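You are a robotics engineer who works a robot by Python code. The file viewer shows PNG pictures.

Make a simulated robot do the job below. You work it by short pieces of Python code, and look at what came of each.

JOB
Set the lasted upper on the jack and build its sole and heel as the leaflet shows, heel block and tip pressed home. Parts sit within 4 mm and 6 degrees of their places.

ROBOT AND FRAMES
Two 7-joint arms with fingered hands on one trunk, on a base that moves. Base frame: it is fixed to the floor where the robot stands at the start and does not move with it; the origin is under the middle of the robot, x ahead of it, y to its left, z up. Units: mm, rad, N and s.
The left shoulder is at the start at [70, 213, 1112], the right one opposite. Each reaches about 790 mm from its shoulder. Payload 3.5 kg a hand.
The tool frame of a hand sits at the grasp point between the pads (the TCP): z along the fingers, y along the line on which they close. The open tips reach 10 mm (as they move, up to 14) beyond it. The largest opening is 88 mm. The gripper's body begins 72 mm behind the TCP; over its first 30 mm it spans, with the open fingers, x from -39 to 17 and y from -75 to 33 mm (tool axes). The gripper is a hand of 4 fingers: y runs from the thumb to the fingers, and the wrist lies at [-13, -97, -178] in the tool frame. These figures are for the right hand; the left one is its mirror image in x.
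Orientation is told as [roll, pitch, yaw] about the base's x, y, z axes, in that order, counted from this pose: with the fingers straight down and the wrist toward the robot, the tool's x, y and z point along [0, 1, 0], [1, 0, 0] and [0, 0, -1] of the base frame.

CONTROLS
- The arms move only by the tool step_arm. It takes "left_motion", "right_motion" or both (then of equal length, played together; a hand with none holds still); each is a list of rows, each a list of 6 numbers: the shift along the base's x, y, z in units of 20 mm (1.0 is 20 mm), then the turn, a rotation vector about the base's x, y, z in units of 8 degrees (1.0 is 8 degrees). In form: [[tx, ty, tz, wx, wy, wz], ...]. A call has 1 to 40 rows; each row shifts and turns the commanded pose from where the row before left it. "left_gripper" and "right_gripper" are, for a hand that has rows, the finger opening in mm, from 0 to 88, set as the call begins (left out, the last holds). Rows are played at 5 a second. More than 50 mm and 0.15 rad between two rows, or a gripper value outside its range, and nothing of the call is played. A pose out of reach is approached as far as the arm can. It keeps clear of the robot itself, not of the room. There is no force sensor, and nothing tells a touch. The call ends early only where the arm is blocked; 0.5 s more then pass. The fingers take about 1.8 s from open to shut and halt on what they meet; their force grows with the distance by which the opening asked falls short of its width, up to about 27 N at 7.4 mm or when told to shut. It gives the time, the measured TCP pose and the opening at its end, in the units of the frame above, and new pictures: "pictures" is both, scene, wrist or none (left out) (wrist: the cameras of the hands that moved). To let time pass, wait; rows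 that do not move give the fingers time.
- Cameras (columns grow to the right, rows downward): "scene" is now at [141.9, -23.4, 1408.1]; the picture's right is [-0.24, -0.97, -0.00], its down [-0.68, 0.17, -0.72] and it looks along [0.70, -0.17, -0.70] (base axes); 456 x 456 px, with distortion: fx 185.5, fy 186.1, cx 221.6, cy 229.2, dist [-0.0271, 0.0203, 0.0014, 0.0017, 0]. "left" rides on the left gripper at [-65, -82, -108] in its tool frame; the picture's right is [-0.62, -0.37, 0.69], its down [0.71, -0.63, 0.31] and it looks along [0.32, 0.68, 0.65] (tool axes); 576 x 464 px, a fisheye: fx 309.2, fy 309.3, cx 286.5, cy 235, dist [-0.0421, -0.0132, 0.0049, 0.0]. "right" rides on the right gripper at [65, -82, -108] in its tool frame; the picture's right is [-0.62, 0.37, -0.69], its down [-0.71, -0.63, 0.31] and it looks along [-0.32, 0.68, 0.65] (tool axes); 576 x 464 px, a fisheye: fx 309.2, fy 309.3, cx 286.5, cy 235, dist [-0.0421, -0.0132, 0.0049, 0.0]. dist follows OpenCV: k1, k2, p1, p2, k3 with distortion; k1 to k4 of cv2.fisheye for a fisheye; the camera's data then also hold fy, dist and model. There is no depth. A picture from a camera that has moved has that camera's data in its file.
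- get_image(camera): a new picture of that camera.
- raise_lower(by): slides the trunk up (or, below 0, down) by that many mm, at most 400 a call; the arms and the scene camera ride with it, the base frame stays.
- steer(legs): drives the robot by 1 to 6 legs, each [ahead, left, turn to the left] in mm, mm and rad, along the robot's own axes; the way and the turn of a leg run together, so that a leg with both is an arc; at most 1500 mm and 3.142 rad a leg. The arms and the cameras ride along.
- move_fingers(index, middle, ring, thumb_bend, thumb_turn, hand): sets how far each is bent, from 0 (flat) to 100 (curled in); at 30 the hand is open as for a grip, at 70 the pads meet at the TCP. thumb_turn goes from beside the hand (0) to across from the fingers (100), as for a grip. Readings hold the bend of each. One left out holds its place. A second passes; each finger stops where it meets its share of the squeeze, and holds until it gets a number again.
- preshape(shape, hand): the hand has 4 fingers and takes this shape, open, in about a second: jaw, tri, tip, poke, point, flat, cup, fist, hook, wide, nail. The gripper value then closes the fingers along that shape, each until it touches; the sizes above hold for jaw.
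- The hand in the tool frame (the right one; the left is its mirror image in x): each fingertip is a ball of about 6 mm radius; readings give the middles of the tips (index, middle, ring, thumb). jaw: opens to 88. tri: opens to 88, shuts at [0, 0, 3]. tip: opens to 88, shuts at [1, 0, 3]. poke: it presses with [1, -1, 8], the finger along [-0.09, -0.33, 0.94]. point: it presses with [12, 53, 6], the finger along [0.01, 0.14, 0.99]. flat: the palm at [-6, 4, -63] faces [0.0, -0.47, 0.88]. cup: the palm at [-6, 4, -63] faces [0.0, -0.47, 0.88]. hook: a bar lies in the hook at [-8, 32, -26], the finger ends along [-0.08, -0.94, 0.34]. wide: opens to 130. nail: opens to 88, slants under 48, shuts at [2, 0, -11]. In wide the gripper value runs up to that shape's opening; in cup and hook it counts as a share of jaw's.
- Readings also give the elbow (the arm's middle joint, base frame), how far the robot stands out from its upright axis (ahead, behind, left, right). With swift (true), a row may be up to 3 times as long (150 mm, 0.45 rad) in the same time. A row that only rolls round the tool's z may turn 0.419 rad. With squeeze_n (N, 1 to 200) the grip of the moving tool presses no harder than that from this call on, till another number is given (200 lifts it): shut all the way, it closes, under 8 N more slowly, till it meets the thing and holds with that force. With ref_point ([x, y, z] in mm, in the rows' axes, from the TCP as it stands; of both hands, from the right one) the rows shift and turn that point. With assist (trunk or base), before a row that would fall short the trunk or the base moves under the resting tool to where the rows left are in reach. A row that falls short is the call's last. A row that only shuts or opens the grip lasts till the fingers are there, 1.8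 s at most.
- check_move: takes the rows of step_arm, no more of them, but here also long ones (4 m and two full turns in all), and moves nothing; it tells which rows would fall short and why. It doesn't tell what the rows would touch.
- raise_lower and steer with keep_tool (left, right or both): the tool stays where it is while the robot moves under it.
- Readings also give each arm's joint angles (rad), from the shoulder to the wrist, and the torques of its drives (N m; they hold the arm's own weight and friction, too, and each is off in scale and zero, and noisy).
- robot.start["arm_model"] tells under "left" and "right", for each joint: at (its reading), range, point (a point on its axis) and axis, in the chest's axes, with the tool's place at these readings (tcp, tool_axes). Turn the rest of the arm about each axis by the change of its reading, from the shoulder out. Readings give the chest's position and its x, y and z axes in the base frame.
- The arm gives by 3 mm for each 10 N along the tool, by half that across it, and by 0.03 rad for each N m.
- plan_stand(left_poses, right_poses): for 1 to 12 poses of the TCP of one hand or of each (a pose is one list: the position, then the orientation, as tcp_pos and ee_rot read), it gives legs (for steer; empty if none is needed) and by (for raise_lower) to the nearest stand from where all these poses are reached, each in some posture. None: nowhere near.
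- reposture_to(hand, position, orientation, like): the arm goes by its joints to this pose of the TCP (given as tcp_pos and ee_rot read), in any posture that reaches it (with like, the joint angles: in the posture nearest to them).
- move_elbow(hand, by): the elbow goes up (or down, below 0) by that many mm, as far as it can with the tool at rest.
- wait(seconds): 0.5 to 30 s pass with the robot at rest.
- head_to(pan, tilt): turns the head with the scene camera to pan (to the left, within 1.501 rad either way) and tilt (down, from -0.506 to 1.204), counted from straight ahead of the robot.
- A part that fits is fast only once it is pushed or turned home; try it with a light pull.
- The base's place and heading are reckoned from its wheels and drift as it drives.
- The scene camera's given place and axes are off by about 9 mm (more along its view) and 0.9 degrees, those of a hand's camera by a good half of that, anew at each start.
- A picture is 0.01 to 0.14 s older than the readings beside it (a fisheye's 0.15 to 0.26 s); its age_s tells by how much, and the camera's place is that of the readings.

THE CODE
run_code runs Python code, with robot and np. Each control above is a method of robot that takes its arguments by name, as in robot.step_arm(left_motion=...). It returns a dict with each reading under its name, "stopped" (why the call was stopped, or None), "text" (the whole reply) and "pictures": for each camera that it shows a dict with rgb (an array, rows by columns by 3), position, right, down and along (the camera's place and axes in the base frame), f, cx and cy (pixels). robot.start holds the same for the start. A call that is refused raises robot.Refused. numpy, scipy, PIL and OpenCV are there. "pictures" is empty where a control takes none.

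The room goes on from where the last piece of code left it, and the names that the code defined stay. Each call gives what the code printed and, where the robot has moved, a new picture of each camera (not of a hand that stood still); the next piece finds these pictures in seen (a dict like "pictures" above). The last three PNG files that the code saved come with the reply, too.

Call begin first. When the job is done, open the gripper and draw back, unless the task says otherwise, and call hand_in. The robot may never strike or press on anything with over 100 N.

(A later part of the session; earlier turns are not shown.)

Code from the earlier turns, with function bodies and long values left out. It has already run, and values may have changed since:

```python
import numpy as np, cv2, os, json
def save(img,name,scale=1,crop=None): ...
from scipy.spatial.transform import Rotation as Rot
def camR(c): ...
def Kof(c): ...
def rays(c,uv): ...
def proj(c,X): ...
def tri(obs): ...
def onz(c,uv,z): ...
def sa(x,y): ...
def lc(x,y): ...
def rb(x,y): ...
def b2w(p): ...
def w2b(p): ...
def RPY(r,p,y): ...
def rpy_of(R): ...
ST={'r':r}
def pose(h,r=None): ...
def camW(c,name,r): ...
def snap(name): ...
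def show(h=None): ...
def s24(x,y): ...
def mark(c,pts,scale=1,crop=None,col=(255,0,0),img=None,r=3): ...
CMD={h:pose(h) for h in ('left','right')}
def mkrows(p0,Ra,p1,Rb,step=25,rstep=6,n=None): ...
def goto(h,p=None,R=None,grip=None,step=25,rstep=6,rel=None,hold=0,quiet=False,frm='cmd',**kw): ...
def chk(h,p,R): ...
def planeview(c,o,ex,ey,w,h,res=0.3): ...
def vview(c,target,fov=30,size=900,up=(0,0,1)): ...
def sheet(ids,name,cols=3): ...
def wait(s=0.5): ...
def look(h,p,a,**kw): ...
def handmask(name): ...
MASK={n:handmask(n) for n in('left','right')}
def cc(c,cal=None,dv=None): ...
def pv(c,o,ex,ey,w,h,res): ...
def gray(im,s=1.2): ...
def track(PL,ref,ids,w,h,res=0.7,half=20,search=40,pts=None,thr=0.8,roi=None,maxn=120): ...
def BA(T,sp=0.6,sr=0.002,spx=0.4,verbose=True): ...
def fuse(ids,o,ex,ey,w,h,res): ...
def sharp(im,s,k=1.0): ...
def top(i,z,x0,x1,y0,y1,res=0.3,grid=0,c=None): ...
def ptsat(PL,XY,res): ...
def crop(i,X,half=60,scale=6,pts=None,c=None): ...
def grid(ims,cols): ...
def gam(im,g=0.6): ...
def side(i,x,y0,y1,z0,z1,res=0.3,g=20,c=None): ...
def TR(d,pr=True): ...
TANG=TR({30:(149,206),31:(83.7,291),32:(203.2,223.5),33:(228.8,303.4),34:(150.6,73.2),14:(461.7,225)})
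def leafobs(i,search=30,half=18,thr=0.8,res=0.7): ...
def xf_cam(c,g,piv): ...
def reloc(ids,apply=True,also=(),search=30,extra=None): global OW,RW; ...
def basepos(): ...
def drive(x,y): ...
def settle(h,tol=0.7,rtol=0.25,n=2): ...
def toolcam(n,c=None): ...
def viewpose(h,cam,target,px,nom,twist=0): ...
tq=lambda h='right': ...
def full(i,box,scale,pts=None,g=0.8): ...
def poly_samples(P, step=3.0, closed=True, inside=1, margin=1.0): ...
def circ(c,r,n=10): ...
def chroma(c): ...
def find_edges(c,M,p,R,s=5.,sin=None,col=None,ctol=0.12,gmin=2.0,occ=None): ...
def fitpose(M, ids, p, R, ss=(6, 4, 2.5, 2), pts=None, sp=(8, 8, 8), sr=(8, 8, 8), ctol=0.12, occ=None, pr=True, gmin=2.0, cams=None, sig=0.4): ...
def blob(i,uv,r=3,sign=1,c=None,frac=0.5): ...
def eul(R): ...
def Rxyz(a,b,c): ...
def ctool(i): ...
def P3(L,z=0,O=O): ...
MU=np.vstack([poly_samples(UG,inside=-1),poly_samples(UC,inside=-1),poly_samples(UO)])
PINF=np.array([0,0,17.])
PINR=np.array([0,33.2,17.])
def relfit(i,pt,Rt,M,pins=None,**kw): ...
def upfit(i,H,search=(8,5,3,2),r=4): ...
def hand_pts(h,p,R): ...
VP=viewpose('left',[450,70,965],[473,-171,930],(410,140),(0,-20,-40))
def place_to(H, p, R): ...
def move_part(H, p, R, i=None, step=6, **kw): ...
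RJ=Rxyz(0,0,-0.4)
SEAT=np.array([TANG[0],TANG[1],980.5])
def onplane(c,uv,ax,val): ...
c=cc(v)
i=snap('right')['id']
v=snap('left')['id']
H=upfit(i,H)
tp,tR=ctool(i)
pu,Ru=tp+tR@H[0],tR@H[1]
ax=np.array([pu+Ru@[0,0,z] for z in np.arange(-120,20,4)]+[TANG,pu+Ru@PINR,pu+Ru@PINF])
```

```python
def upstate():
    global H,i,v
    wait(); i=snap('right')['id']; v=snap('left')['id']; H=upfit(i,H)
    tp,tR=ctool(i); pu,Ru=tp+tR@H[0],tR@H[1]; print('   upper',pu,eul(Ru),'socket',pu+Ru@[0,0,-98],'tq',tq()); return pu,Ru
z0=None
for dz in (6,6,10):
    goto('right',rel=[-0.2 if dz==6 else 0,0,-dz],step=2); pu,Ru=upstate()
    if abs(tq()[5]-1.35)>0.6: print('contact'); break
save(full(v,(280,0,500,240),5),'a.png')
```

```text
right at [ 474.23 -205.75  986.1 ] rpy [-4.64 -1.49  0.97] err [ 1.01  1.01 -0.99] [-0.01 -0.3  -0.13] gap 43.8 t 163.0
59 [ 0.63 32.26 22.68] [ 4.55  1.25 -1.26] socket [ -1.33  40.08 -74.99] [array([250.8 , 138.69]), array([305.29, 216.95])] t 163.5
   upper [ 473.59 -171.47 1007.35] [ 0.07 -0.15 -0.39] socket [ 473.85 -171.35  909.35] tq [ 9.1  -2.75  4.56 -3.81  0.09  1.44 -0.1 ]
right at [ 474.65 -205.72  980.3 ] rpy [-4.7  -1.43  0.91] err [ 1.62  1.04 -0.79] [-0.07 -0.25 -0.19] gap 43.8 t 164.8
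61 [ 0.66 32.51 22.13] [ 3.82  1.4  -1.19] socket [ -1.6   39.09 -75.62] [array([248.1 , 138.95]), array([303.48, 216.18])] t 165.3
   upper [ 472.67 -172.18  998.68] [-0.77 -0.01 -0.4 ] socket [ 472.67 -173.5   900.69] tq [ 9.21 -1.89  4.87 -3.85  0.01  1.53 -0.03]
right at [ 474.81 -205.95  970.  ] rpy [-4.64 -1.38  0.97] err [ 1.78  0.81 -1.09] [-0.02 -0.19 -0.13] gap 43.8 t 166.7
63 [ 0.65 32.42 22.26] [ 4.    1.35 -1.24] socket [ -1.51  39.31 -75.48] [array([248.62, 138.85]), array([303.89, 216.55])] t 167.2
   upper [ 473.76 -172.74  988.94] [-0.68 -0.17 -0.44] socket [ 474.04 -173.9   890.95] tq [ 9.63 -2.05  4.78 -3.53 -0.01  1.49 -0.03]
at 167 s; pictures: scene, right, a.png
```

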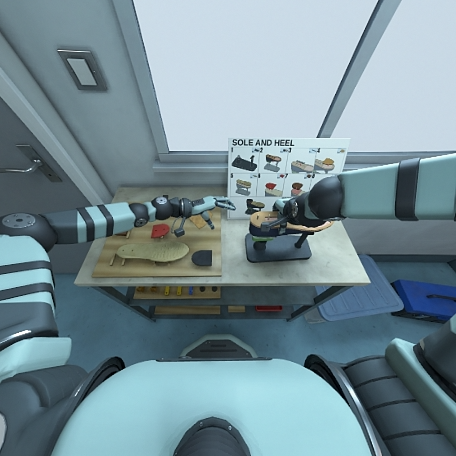

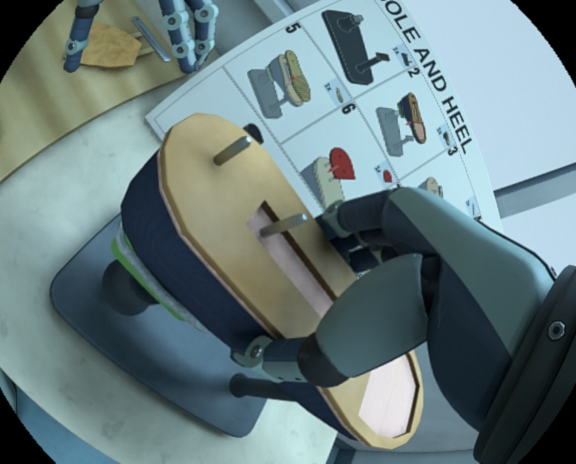

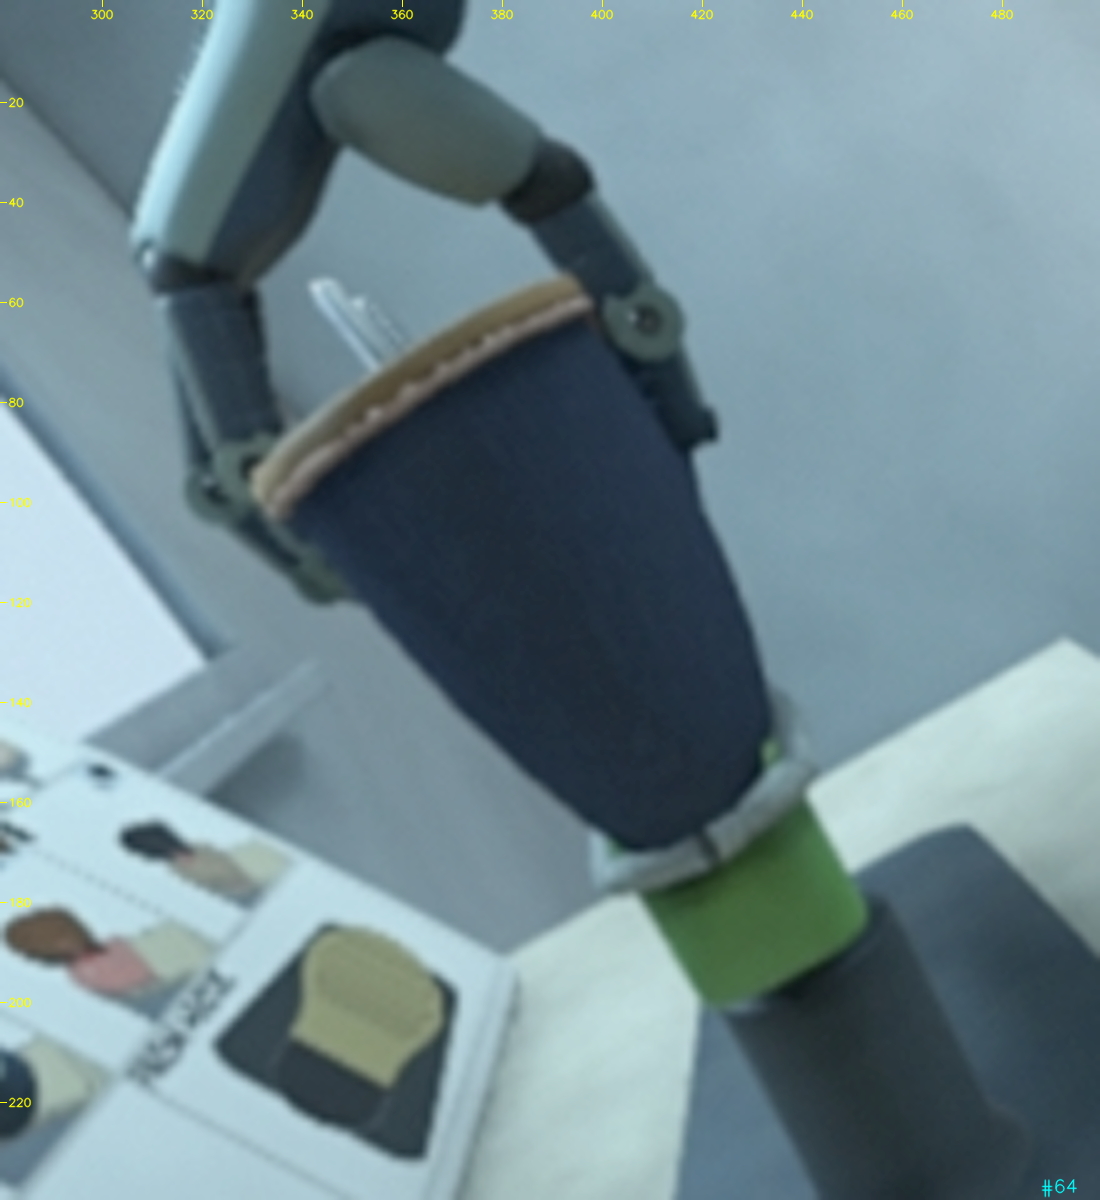

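```python
for dz in (6,3,2):
    goto('right',rel=[0,0.2,-dz],step=2); pu,Ru=upstate()
save(full(v,(280,0,500,240),5),'a.png')
```

```text
right at [ 473.97 -206.11  963.8 ] rpy [-4.7  -1.32  1.03] err [ 0.94  0.46 -1.29] [-0.07 -0.13 -0.08] gap 43.8 t 168.2
65 [ 1.2  31.81 22.4 ] [ 4.18  1.57 -2.39] socket [ -1.17  39.06 -75.3 ] [array([252.21, 138.78]), array([306.14, 216.86])] t 168.7
   upper [ 474.97 -171.91  984.22] [-0.55  0.06 -1.51] socket [ 474.84 -172.86  886.23] tq [ 9.36 -1.7   4.96 -3.48 -0.16  1.46  0.04]
right at [ 475.09 -205.49  961.7 ] rpy [-4.47 -1.32  1.03] err [ 2.06  0.87 -0.39] [ 0.16 -0.13 -0.07] gap 43.8 t 169.3
67 [ 0.85 31.45 22.55] [ 4.6   1.58 -1.7 ] socket [ -1.61  39.38 -75.09] [array([252.91, 140.2 ]), array([306.6 , 218.34])] t 169.8
   upper [ 473.97 -172.04  981.39] [-0.05  0.1  -0.84] socket [ 473.8  -172.11  883.39] tq [ 9.3  -2.52  4.54 -3.25 -0.01  1.46 -0.01]
right at [ 474.81 -205.95  960.3 ] rpy [-4.7  -1.38  0.85] err [1.78 0.21 0.21] [-0.07 -0.19 -0.25] gap 43.8 t 170.5
69 [ 0.81 31.39 22.59] [ 4.45  1.51 -1.59] socket [ -1.55  39.06 -75.08] [array([252.63, 140.42]), array([306.52, 218.51])] t 171.0
   upper [ 474.27 -172.74  980.63] [-0.27 -0.06 -0.73] socket [ 474.38 -173.21  882.63] tq [ 9.   -2.19  4.59 -2.81 -0.28  0.92 -0.04]
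at 171 s; pictures: scene, right, a.png
```

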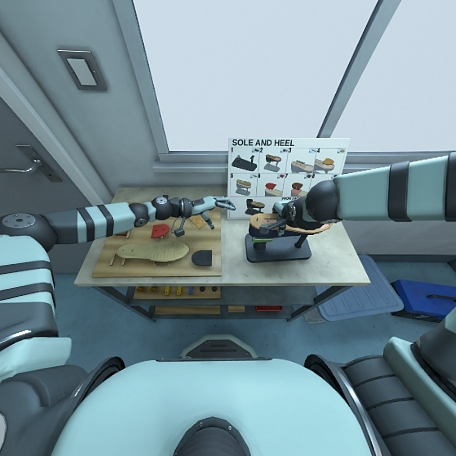

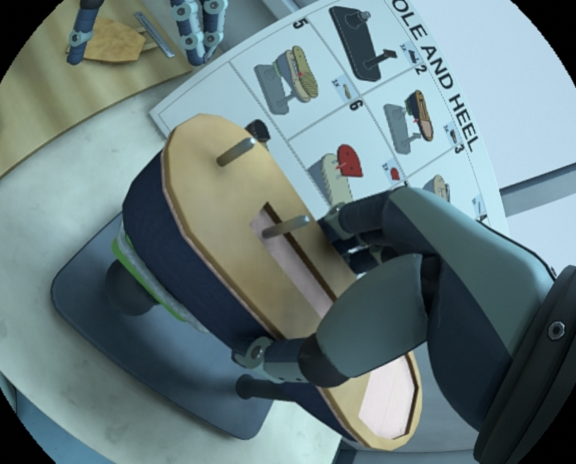

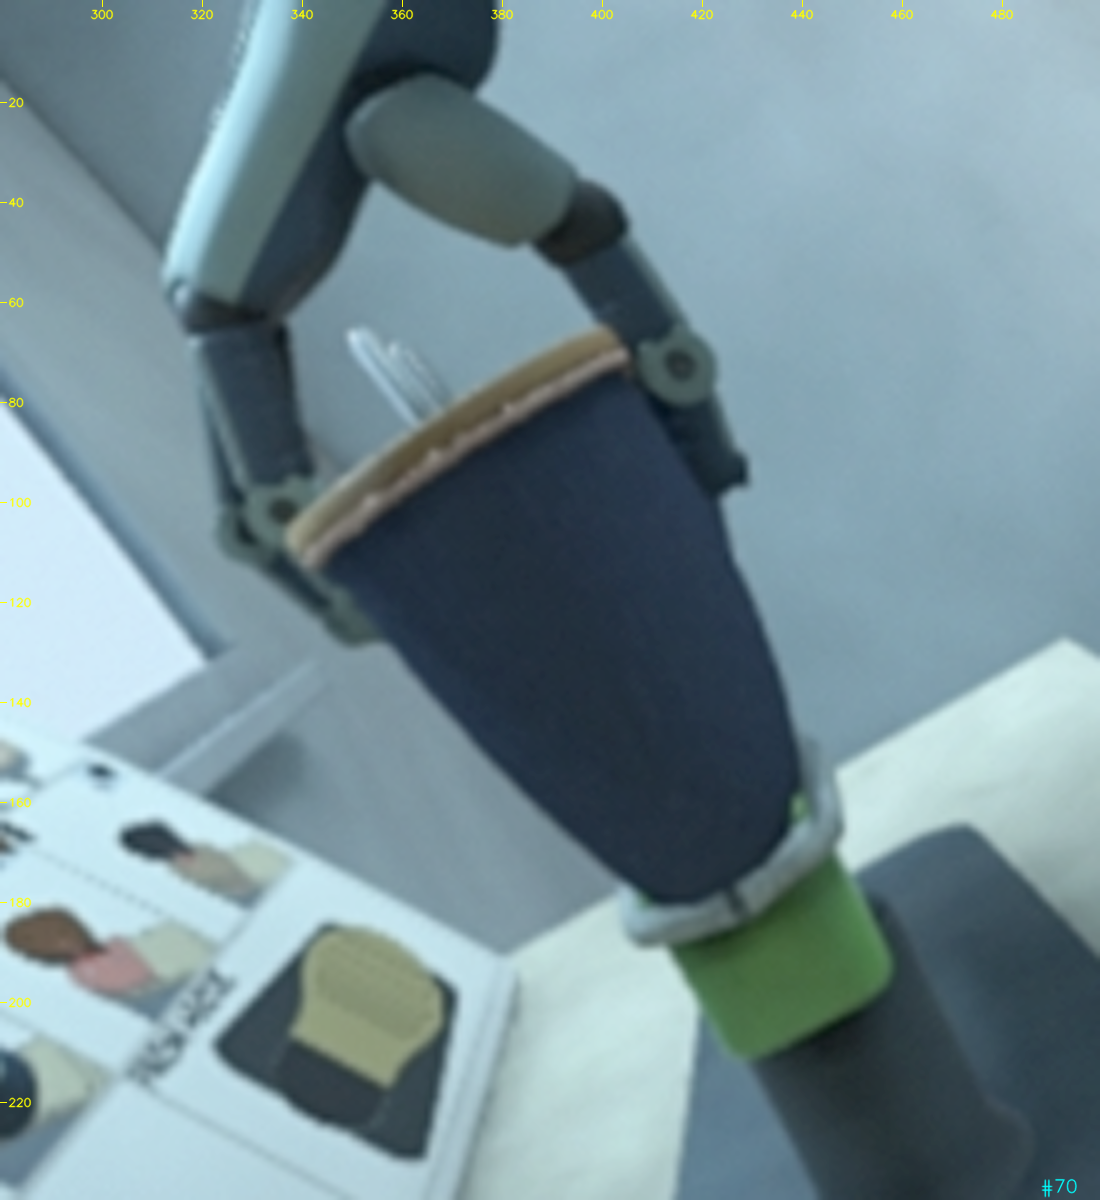

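```python
goto('right',rel=[-0.5,0.3,-1.5],step=2); pu,Ru=upstate()
goto('right',grip=88,hold=6); 
goto('right',rel=[0,0,70],step=10); 
a=look('right',[473,-215,1050],(0,0,0)); b=look('right',[450,-290,1060],(0,0,10)); v=snap('left')['id']
reloc([a,b,v])
UJ=fitpose(MU,[a,b],SEAT,RJ,occ={a:MASK['right'],b:MASK['right']})
pins=lambda P_: np.array([P_[0]+P_[1]@PINR,P_[0]+P_[1]@PINF])
for k in (0,1): TR({j:blob(j,proj(cc(j),pins(UJ)[k]),3) for j in (a,b,v)})
save(grid([top(j,980.5,420,530,-380,-105,0.2,10) for j in (a,b)],1),'a.png')
```

```text
right at [ 474.73 -205.83  960.  ] rpy [-4.76 -1.6   0.85] err [2.2  0.03 1.41] [-0.13 -0.42 -0.25] gap 43.8 t 171.3
71 [ 0.84 31.17 22.84] [ 4.52  1.63 -1.55] socket [ -1.72  38.96 -74.81] [array([253.81, 140.47]), array([307.74, 218.39])] t 171.8
   upper [ 474.17 -172.88  980.59] [-0.21 -0.07 -0.76] socket [ 474.28 -173.24  882.59] tq [ 7.4  -2.61  4.14 -2.03 -0.47  0.3  -0.04]
right at [ 473.5  -203.59  956.7 ] rpy [-4.93 -1.43  0.97] err [ 0.97  2.28 -1.89] [-0.3  -0.25 -0.14] gap 86.1 t 174.6
right at [ 473.79 -204.25 1030.5 ] rpy [-4.93 -1.43  0.97] err [1.26 1.61 1.91] [-0.3  -0.25 -0.14] gap 86.1 t 176.6
right at [ 475.03 -212.79 1050.  ] rpy [0.17 0.   0.05] err [ 2.03  2.21 -0.  ] [0.17 0.   0.05] gap 86.1 t 177.4
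right at [ 450.54 -288.49 1059.6 ] rpy [ 0.06 -0.06  9.91] err [ 0.54  1.51 -0.4 ] [ 0.07 -0.05 -0.09] gap 86.1 t 179.3
reloc shift [-0.86  0.93] yaw -0.12 {73: 67, 74: 71, 75: 67} cost 89.4
   73 [-0.03 -0.7   0.1 ] [-0.01 -0.03 -0.08]
   74 [0.4  0.61 0.31] [ 0.05 -0.06  0.09]
   75 [-0.37  0.09  0.16] [ 0.15  0.07 -0.04]
fit p [ 473.62 -171.47  980.44] rot [-0.34 -0.33 -0.93] sd [0.07 0.05 0.13 0.05 0.1  0.03] {73: (266, 0.37), 74: (298, 0.23)}
[ 474.07 -137.83  997.09] [0.3, 0.4, 0.3]
[ 473.67 -170.92  997.22] [0.4, 0.6, 0.4]
at 180 s; pictures: scene, right, a.png
```

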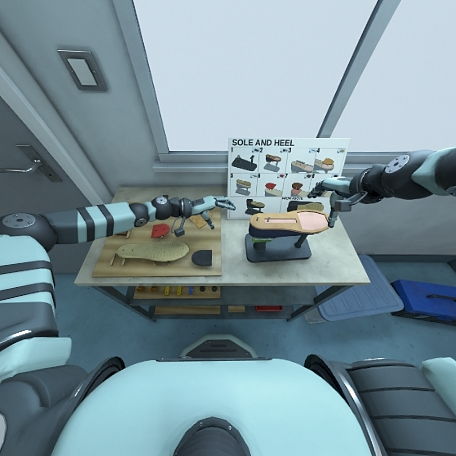

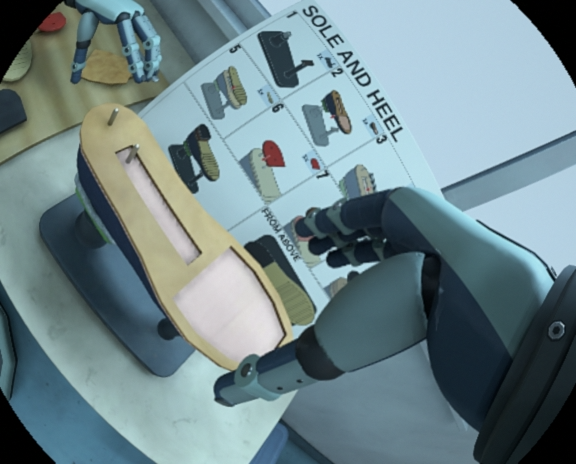

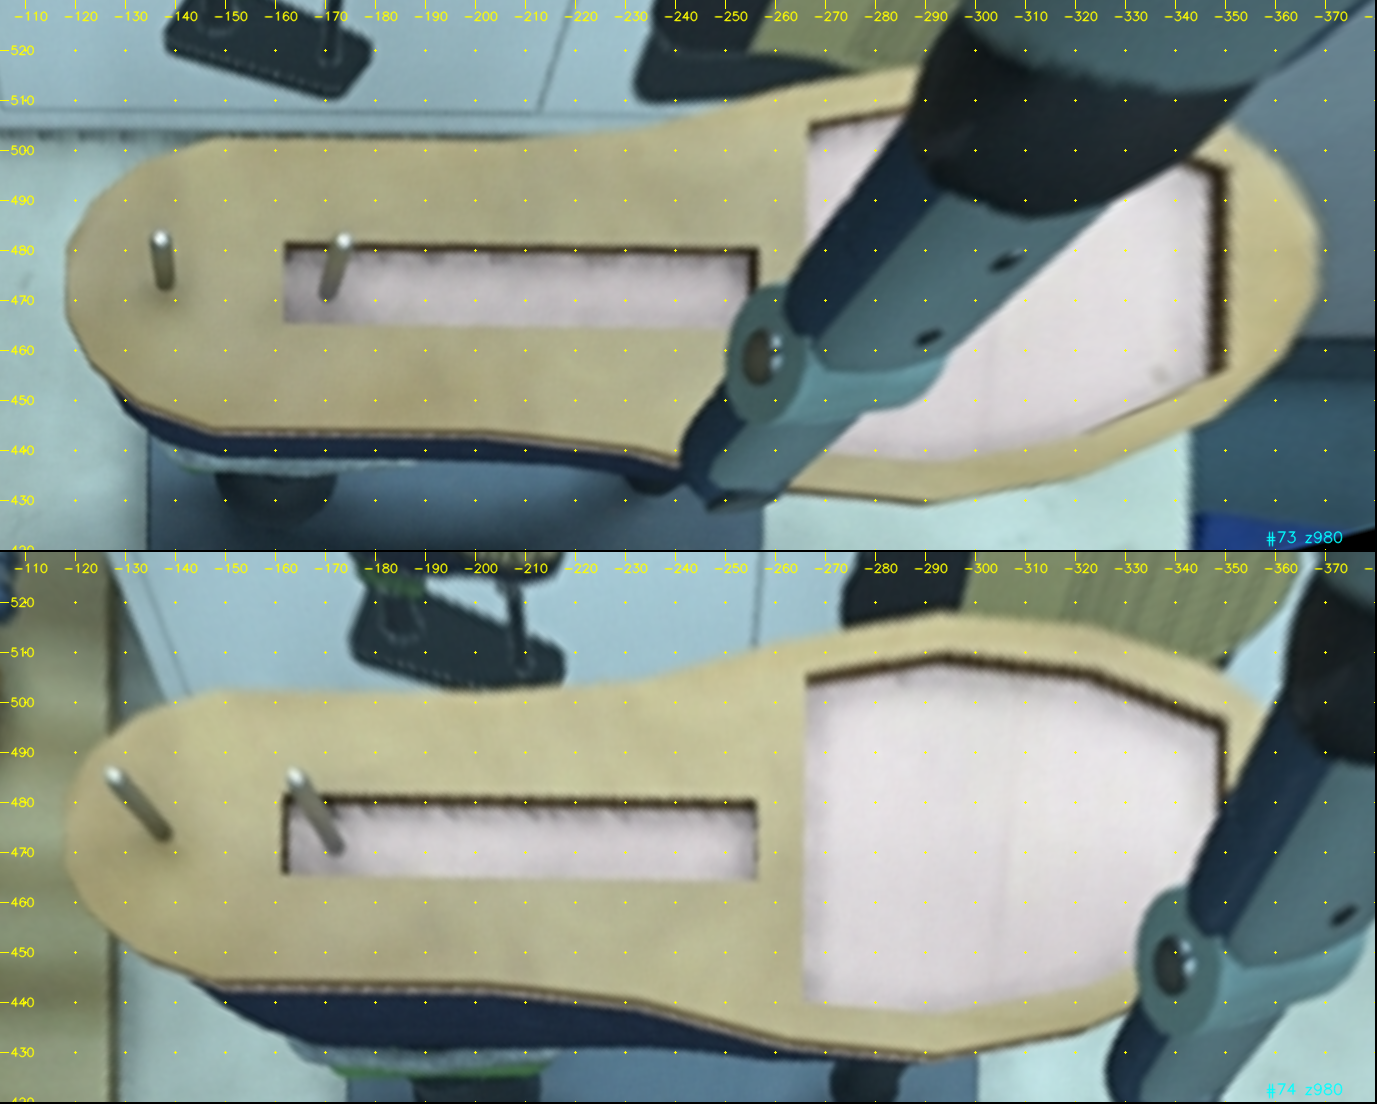

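```python
goto('left',VP[0]+[0,30,50]); goto('left',[560,70,1000],RPY(0,0,-20))
a=look('left',[665,75,905],(0,0,-10),step=15); b=look('left',[690,60,920],(0,15,-5),step=15)
reloc([a,b],apply=False)
save(grid([top(j,828,655,705,-15,100,0.14,10) for j in (a,b,29,37)],2),'a.png')
save(grid([crop(j,[679,45,828],75,4) for j in (a,b,29)],3),'b.png')
```

```text
left at [538.91  -8.43 969.4 ] rpy [-18.45 -36.33 -61.2 ] err [0.09 2.5  0.92] [-0.05  0.26 -0.04] gap 87.8 t 181.0
left at [ 561.47   70.95 1000.  ] rpy [  0.23  -0.06 -20.  ] err [1.47 0.95 0.  ] [ 0.2  -0.13 -0.  ] gap 87.8 t 184.1
left at [663.43  74.85 904.4 ] rpy [  0.06  -0.11 -10.15] err [-1.57 -0.15 -0.6 ] [ 0.04 -0.12 -0.15] gap 87.8 t 186.7
left at [690.56  60.06 919.9 ] rpy [ 0.23 14.95 -4.93] err [ 0.56  0.06 -0.1 ] [ 0.22 -0.06  0.01] gap 87.8 t 189.1
no leaflet seen
at 190 s; pictures: scene, left, a.png, b.png
```

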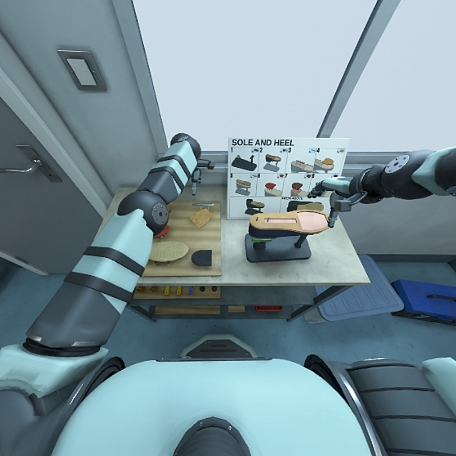

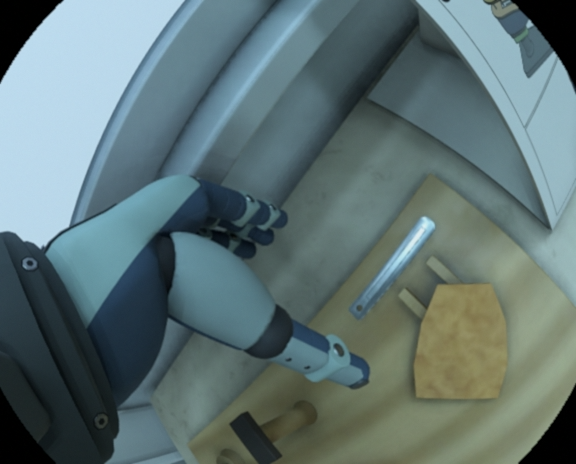

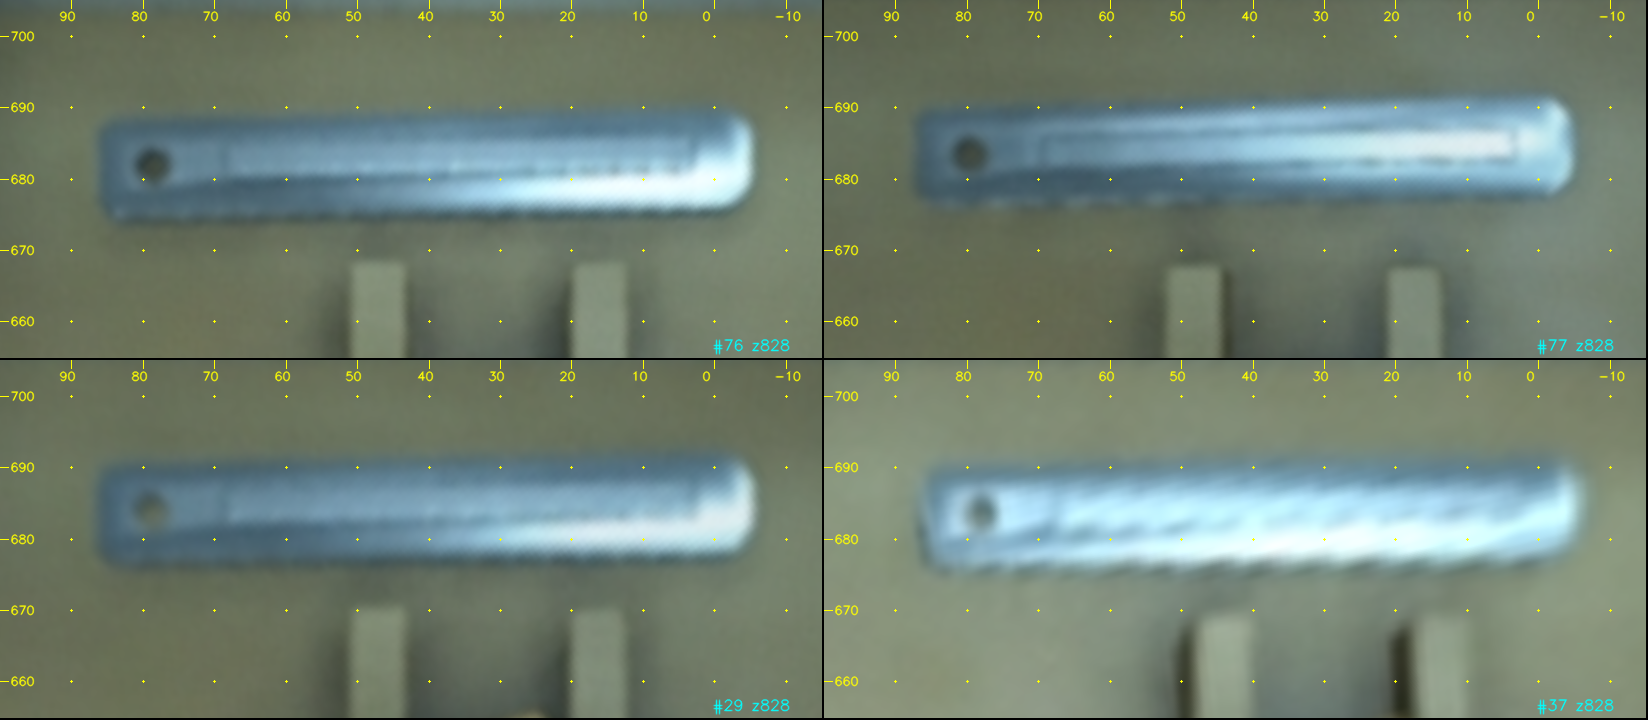

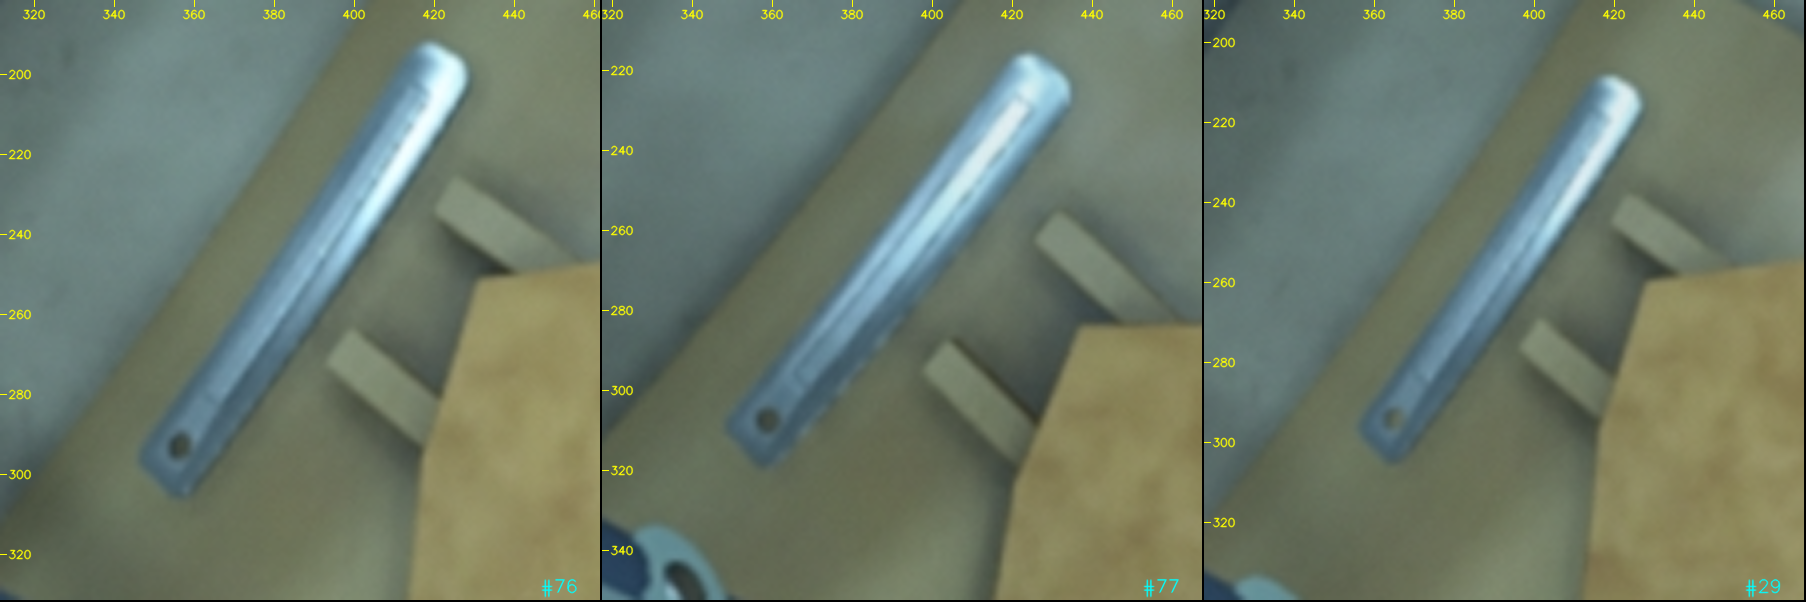

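```python
goto('left',[650,70,930],RPY(0,5,-10),step=15); goto('left',[560,90,1020],RPY(0,0,-20))
goto('right',[470,-220,1080],RPY(0,0,0))
ST['r']=robot.preshape(shape='nail',hand='right')
VP2=viewpose('left',[470,-10,1085],[470,-220,1085],(440,200),(0,-30,-50)); print(VP2[0],rpy_of(VP2[1]),hand_pts('left',*VP2)); print(chk('left',*VP2))
for g in (88,66,48,36,24,14,0):
    r=goto('right',grip=g,hold=3,quiet=True); print(g,r['right_finger_gap'],r['right_bend'],r['right_fingertips'])
```

```text
left at [649.32  72.07 931.7 ] rpy [ 0.    5.21 -9.8 ] err [-0.68  2.07  1.7 ] [0.04 0.21 0.2 ] gap 87.8 t 191.7
left at [ 559.74   92.08 1020.9 ] rpy [ -0.11   0.   -20.23] err [-0.26  2.08  0.9 ] [-0.11  0.04 -0.23] gap 87.8 t 193.5
right at [ 471.37 -217.32 1079.7 ] rpy [-0.06  0.11 -0.01] err [ 1.37  2.68 -0.3 ] [-0.06  0.11 -0.01] gap 86.1 t 194.7
[ 545.78 -138.82 1089.72] [-23.26 -56.98 -64.76] [[ 553.47 -173.31 1132.91]
 [ 580.75 -168.99 1127.88]
 [ 532.8  -117.76 1040.1 ]
 [ 466.63  -10.96 1089.01]
 [ 540.99   64.2  1094.7 ]
 [ 557.08  -97.97 1158.3 ]]
every row is in reach
left fingertips at the last pose, as now bent (base frame): [[826.0, -446.0, 1131.0], [839.0, -443.0, 1129.0], [852.0, -437.0, 1127.0], [800.0, -399.0, 1048.0]]
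88 88.0 [30.0, 93.0, 95.0, 30.0, 97.0] [[0.5, 50.1, 1.4], [-7.7, -2.9, -39.9], [-21.0, -6.2, -46.1], [0.1, -50.6, 1.5]]
66 65.5 [42.0, 93.0, 95.0, 38.0, 100.0] [[-0.4, 38.8, -0.1], [-6.7, -3.6, -39.4], [-21.0, -6.2, -46.1], [0.1, -39.1, -0.8]]
48 47.0 [55.0, 93.0, 95.0, 38.0, 100.0] [[0.5, 30.0, -10.8], [-6.7, -3.6, -39.4], [-21.0, -6.2, -46.1], [0.6, -29.6, -11.3]]
36 35.5 [62.0, 93.0, 95.0, 43.0, 100.0] [[0.6, 23.7, -11.8], [-6.7, -3.6, -39.4], [-21.0, -6.2, -46.1], [1.7, -24.0, -10.6]]
24 22.9 [70.0, 93.0, 95.0, 50.0, 100.0] [[1.6, 18.2, -10.5], [-6.7, -3.6, -39.4], [-20.9, -5.6, -46.9], [1.2, -18.8, -10.3]]
14 13.5 [72.0, 93.0, 95.0, 50.0, 100.0] [[1.5, 13.2, -11.6], [-6.7, -3.6, -39.4], [-20.2, -6.0, -45.8], [2.2, -13.2, -11.5]]
0 0.1 [76.0, 98.0, 99.0, 55.0, 100.0] [[4.2, 2.5, -10.8], [-7.3, -2.6, -46.0], [-20.7, -6.3, -51.1], [1.1, -3.7, -12.0]]
at 207 s; pictures: scene, right, left
```

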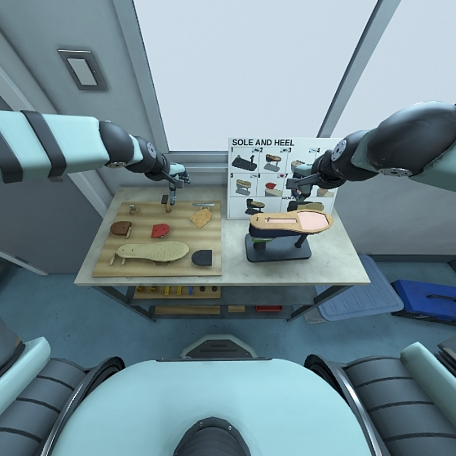

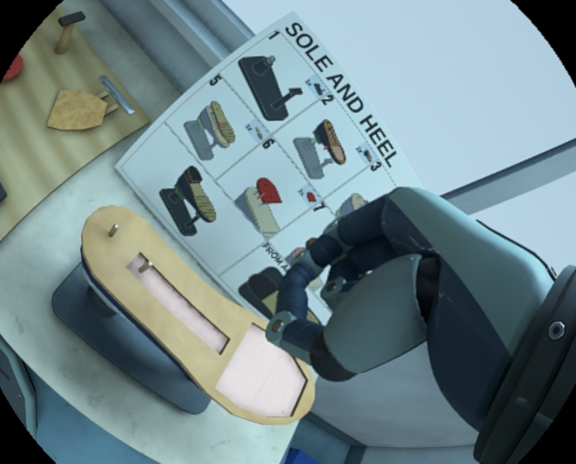

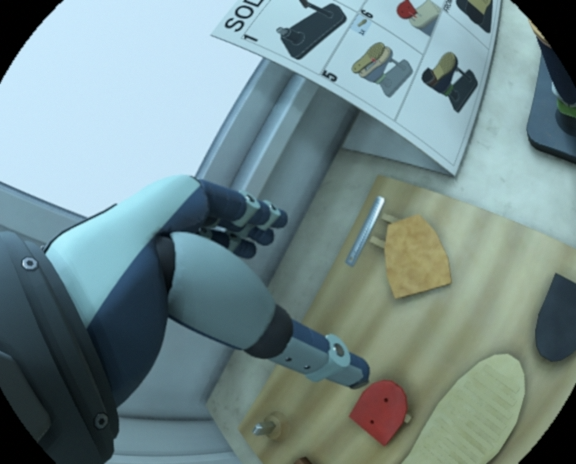

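```python
VP2=viewpose('left',[470,30,1080],[470,-220,1085],(420,160),(0,-30,-50)); print(VP2[0],rpy_of(VP2[1]),hand_pts('left',*VP2))
goto('left',VP2[0]+[0,60,0],VP2[1]); goto('left',*VP2)
def xz(i,y,x0,x1,z0,z1,res=0.2,g=10,ref=(0,0),pts=None):
    c=cc(i); im,mk,uv=pv(c,[x1,y,z1],[-1,0,0],[0,0,-1],x1-x0,z1-z0,res); im=gam(im,0.75).copy()
    for z in np.arange(np.ceil((z0-ref[1])/g)*g,z1-ref[1],g):
        v_=int(round((z1-z-ref[1])/res)); cv2.putText(im,'%d'%z,(2,v_+4),0,0.4,(255,255,0),1,cv2.LINE_AA)
        for x in np.arange(np.ceil((x0-ref[0])/g)*g,x1-ref[0],g): cv2.circle(im,(int(round((x1-x-ref[0])/res)),v_),1,(255,255,0),-1)
    for x in np.arange(np.ceil((x0-ref[0])/g)*g,x1-ref[0],g): cv2.putText(im,'%d'%x,(int((x1-x-ref[0])/res)-10,12),0,0.4,(255,255,0),1,cv2.LINE_AA)
    for q in (pts if pts is not None else []): cv2.circle(im,(int(round((x1-q[0])/res)),int(round((z1-q[2])/res))),2,(255,0,0),-1)
    return im
ims=[];NV={}
for g in (14,24,36,48,66):
    r=goto('right',grip=g,hold=3,quiet=True); wait(); j=snap('left')['id']; NV[g]=j; p,R=pose('right'); tips=p+np.array(r['right_fingertips'])@R.T
    ims.append(xz(j,p[1]+1,p[0]-60,p[0]+60,p[2]-20,p[2]+70,ref=(p[0],p[2]),pts=tips[[0,3]]))
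ST['r']=robot.preshape(shape='jaw',hand='right')
r=goto('right',grip=56,hold=3,quiet=True); wait(); j=snap('left')['id']; p,R=pose('right'); tips=p+np.array(r['right_fingertips'])@R.T
ims.append(xz(j,p[1]+1,p[0]-60,p[0]+60,p[2]-20,p[2]+70,ref=(p[0],p[2]),pts=tips[[0,3]]))
save(grid(ims,3),'a.png')
```

```text
[ 548.96  -96.75 1072.45] [-15.43 -51.54 -69.72] [[ 556.03 -135.93 1111.55]
 [ 583.35 -130.45 1108.12]
 [ 537.19  -70.27 1025.18]
 [ 466.52   28.5  1083.74]
 [ 538.61  104.09 1101.05]
 [ 556.74  -64.07 1145.74]]
left at [ 548.63  -36.56 1072.8 ] rpy [-15.07 -51.74 -69.85] err [-0.33  0.19  0.35] [-0.11 -0.28  0.16] gap 87.8 t 210.3
left at [ 547.45  -94.55 1072.4 ] rpy [-15.3  -51.57 -69.68] err [-1.51  2.2  -0.05] [ 0.01 -0.09  0.15] gap 87.8 t 212.0
at 225 s; pictures: scene, right, left, a.png
```

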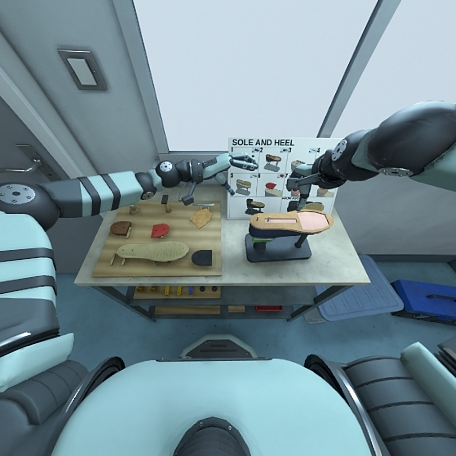

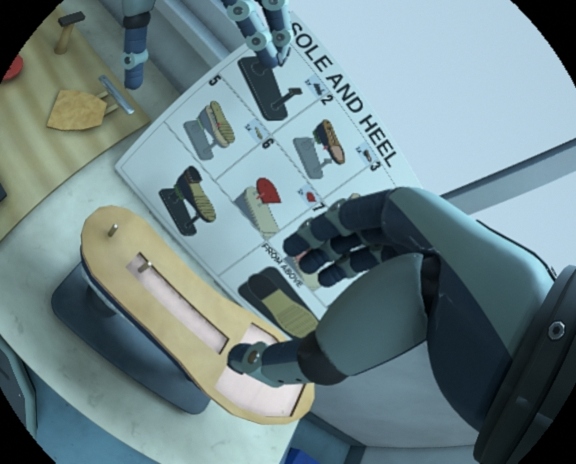

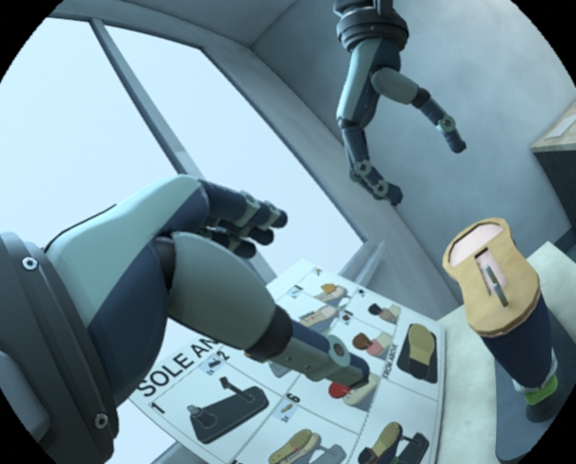

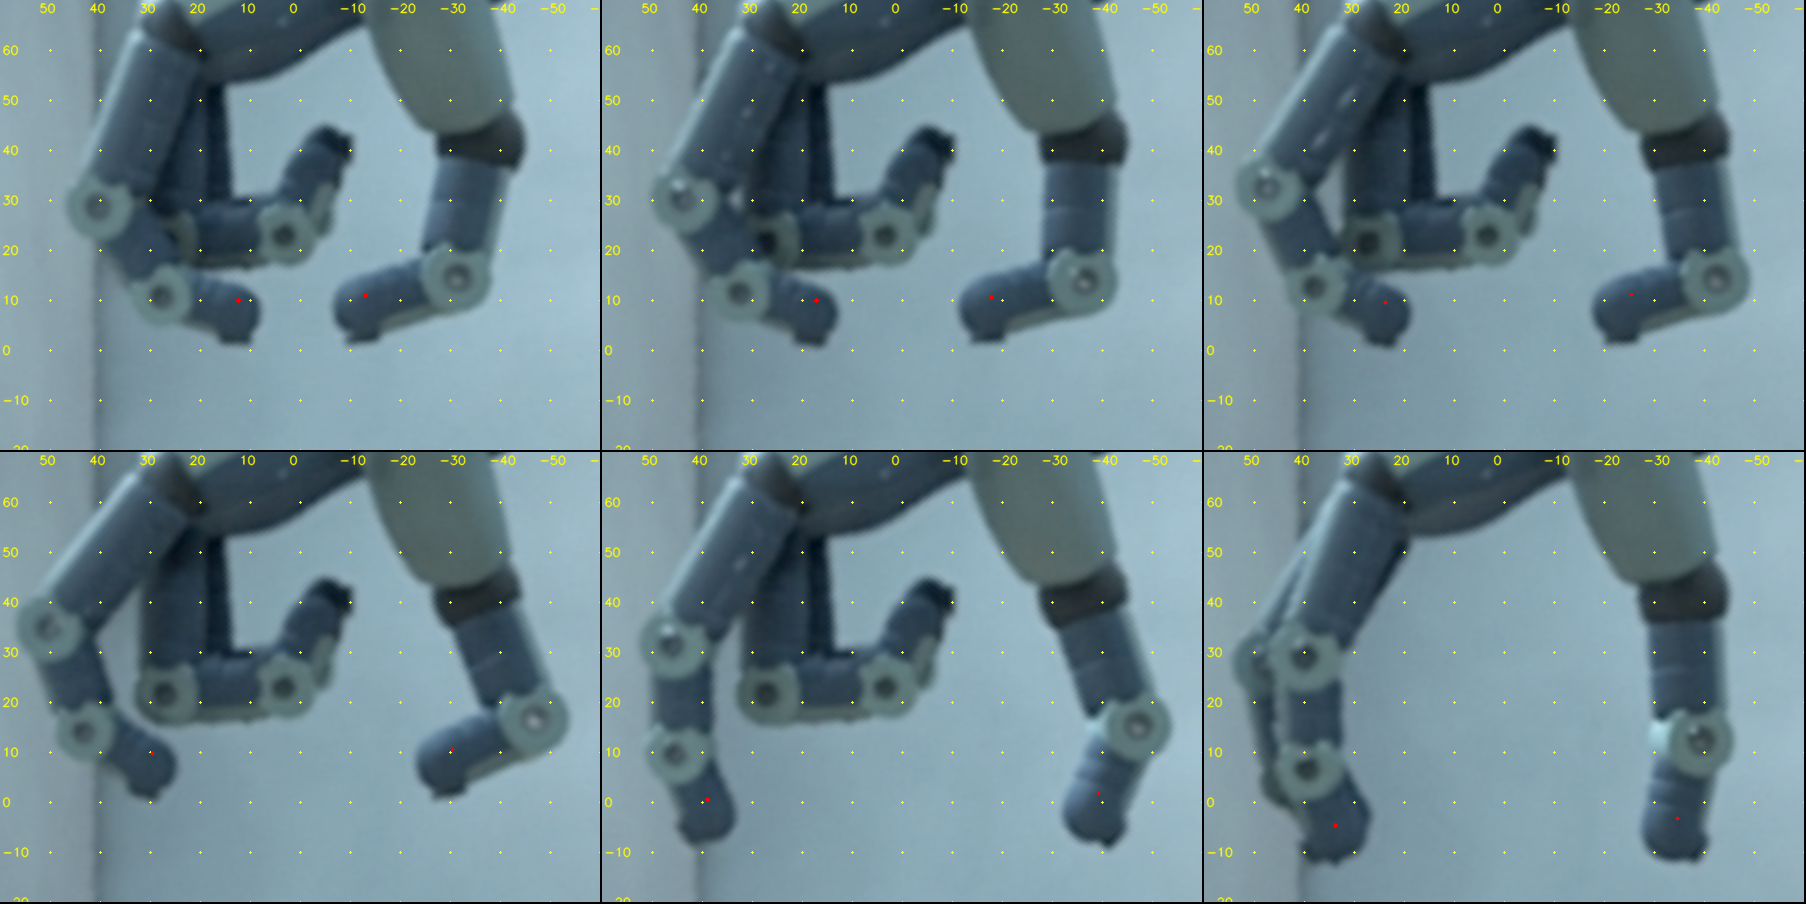

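```python
goto('left',VP2[0]+[0,90,0]); goto('left',[430,200,1080],RPY(0,0,0))
def pk(i,X): return proj(cc(i),np.array(X,float))
print('shank hole'); SH=TR({j:blob(j,pk(j,[683.5,78.5,828]),3.5,-1) for j in (29,37,36,13,27,28,12)})
print('rest corner'); TR({j:pk(j,q) for j,q in ((29,(670.3,50.8,828)),(37,(669,47.7,828)))})
print('board far right corner'); TR({29:(424,176),13:(413,223),37:(211.5,223),36:(202.5,210)})
save(grid([top(j,834,540,680,-20,110,0.22,10) for j in (29,37,36,76,77,33)],3),'a.png')
save(gam(grid([crop(j,[703,-32,826],20,8) for j in (29,13,37,36,76,33)]+[crop(j,[368,-32,826],20,8) for j in (17,18,33,32,30,26)],6),0.8),'b.png')
```

```text
left at [ 548.99   -2.6  1073.5 ] rpy [-15.36 -51.62 -69.79] err [0.02 4.15 1.05] [-0.06 -0.07 -0.01] gap 87.8 t 226.5
left at [ 430.    202.01 1079.6 ] rpy [ 0.06 -0.06 -0.06] err [-0.    2.01 -0.4 ] [ 0.06 -0.06 -0.06] gap 87.8 t 230.9
shank hole
[682.04  78.6  831.85] [0.8, 0.5, 1.0, 4.1, 0.7, 0.8, 2.7]
rest corner
[666.33  50.03 835.13] [0.3, 0.2]
board far right corner
[706.45 -31.25 825.63] [3.1, 0.6, 1.4, 0.6]
at 231 s; pictures: scene, left, a.png, b.png
```

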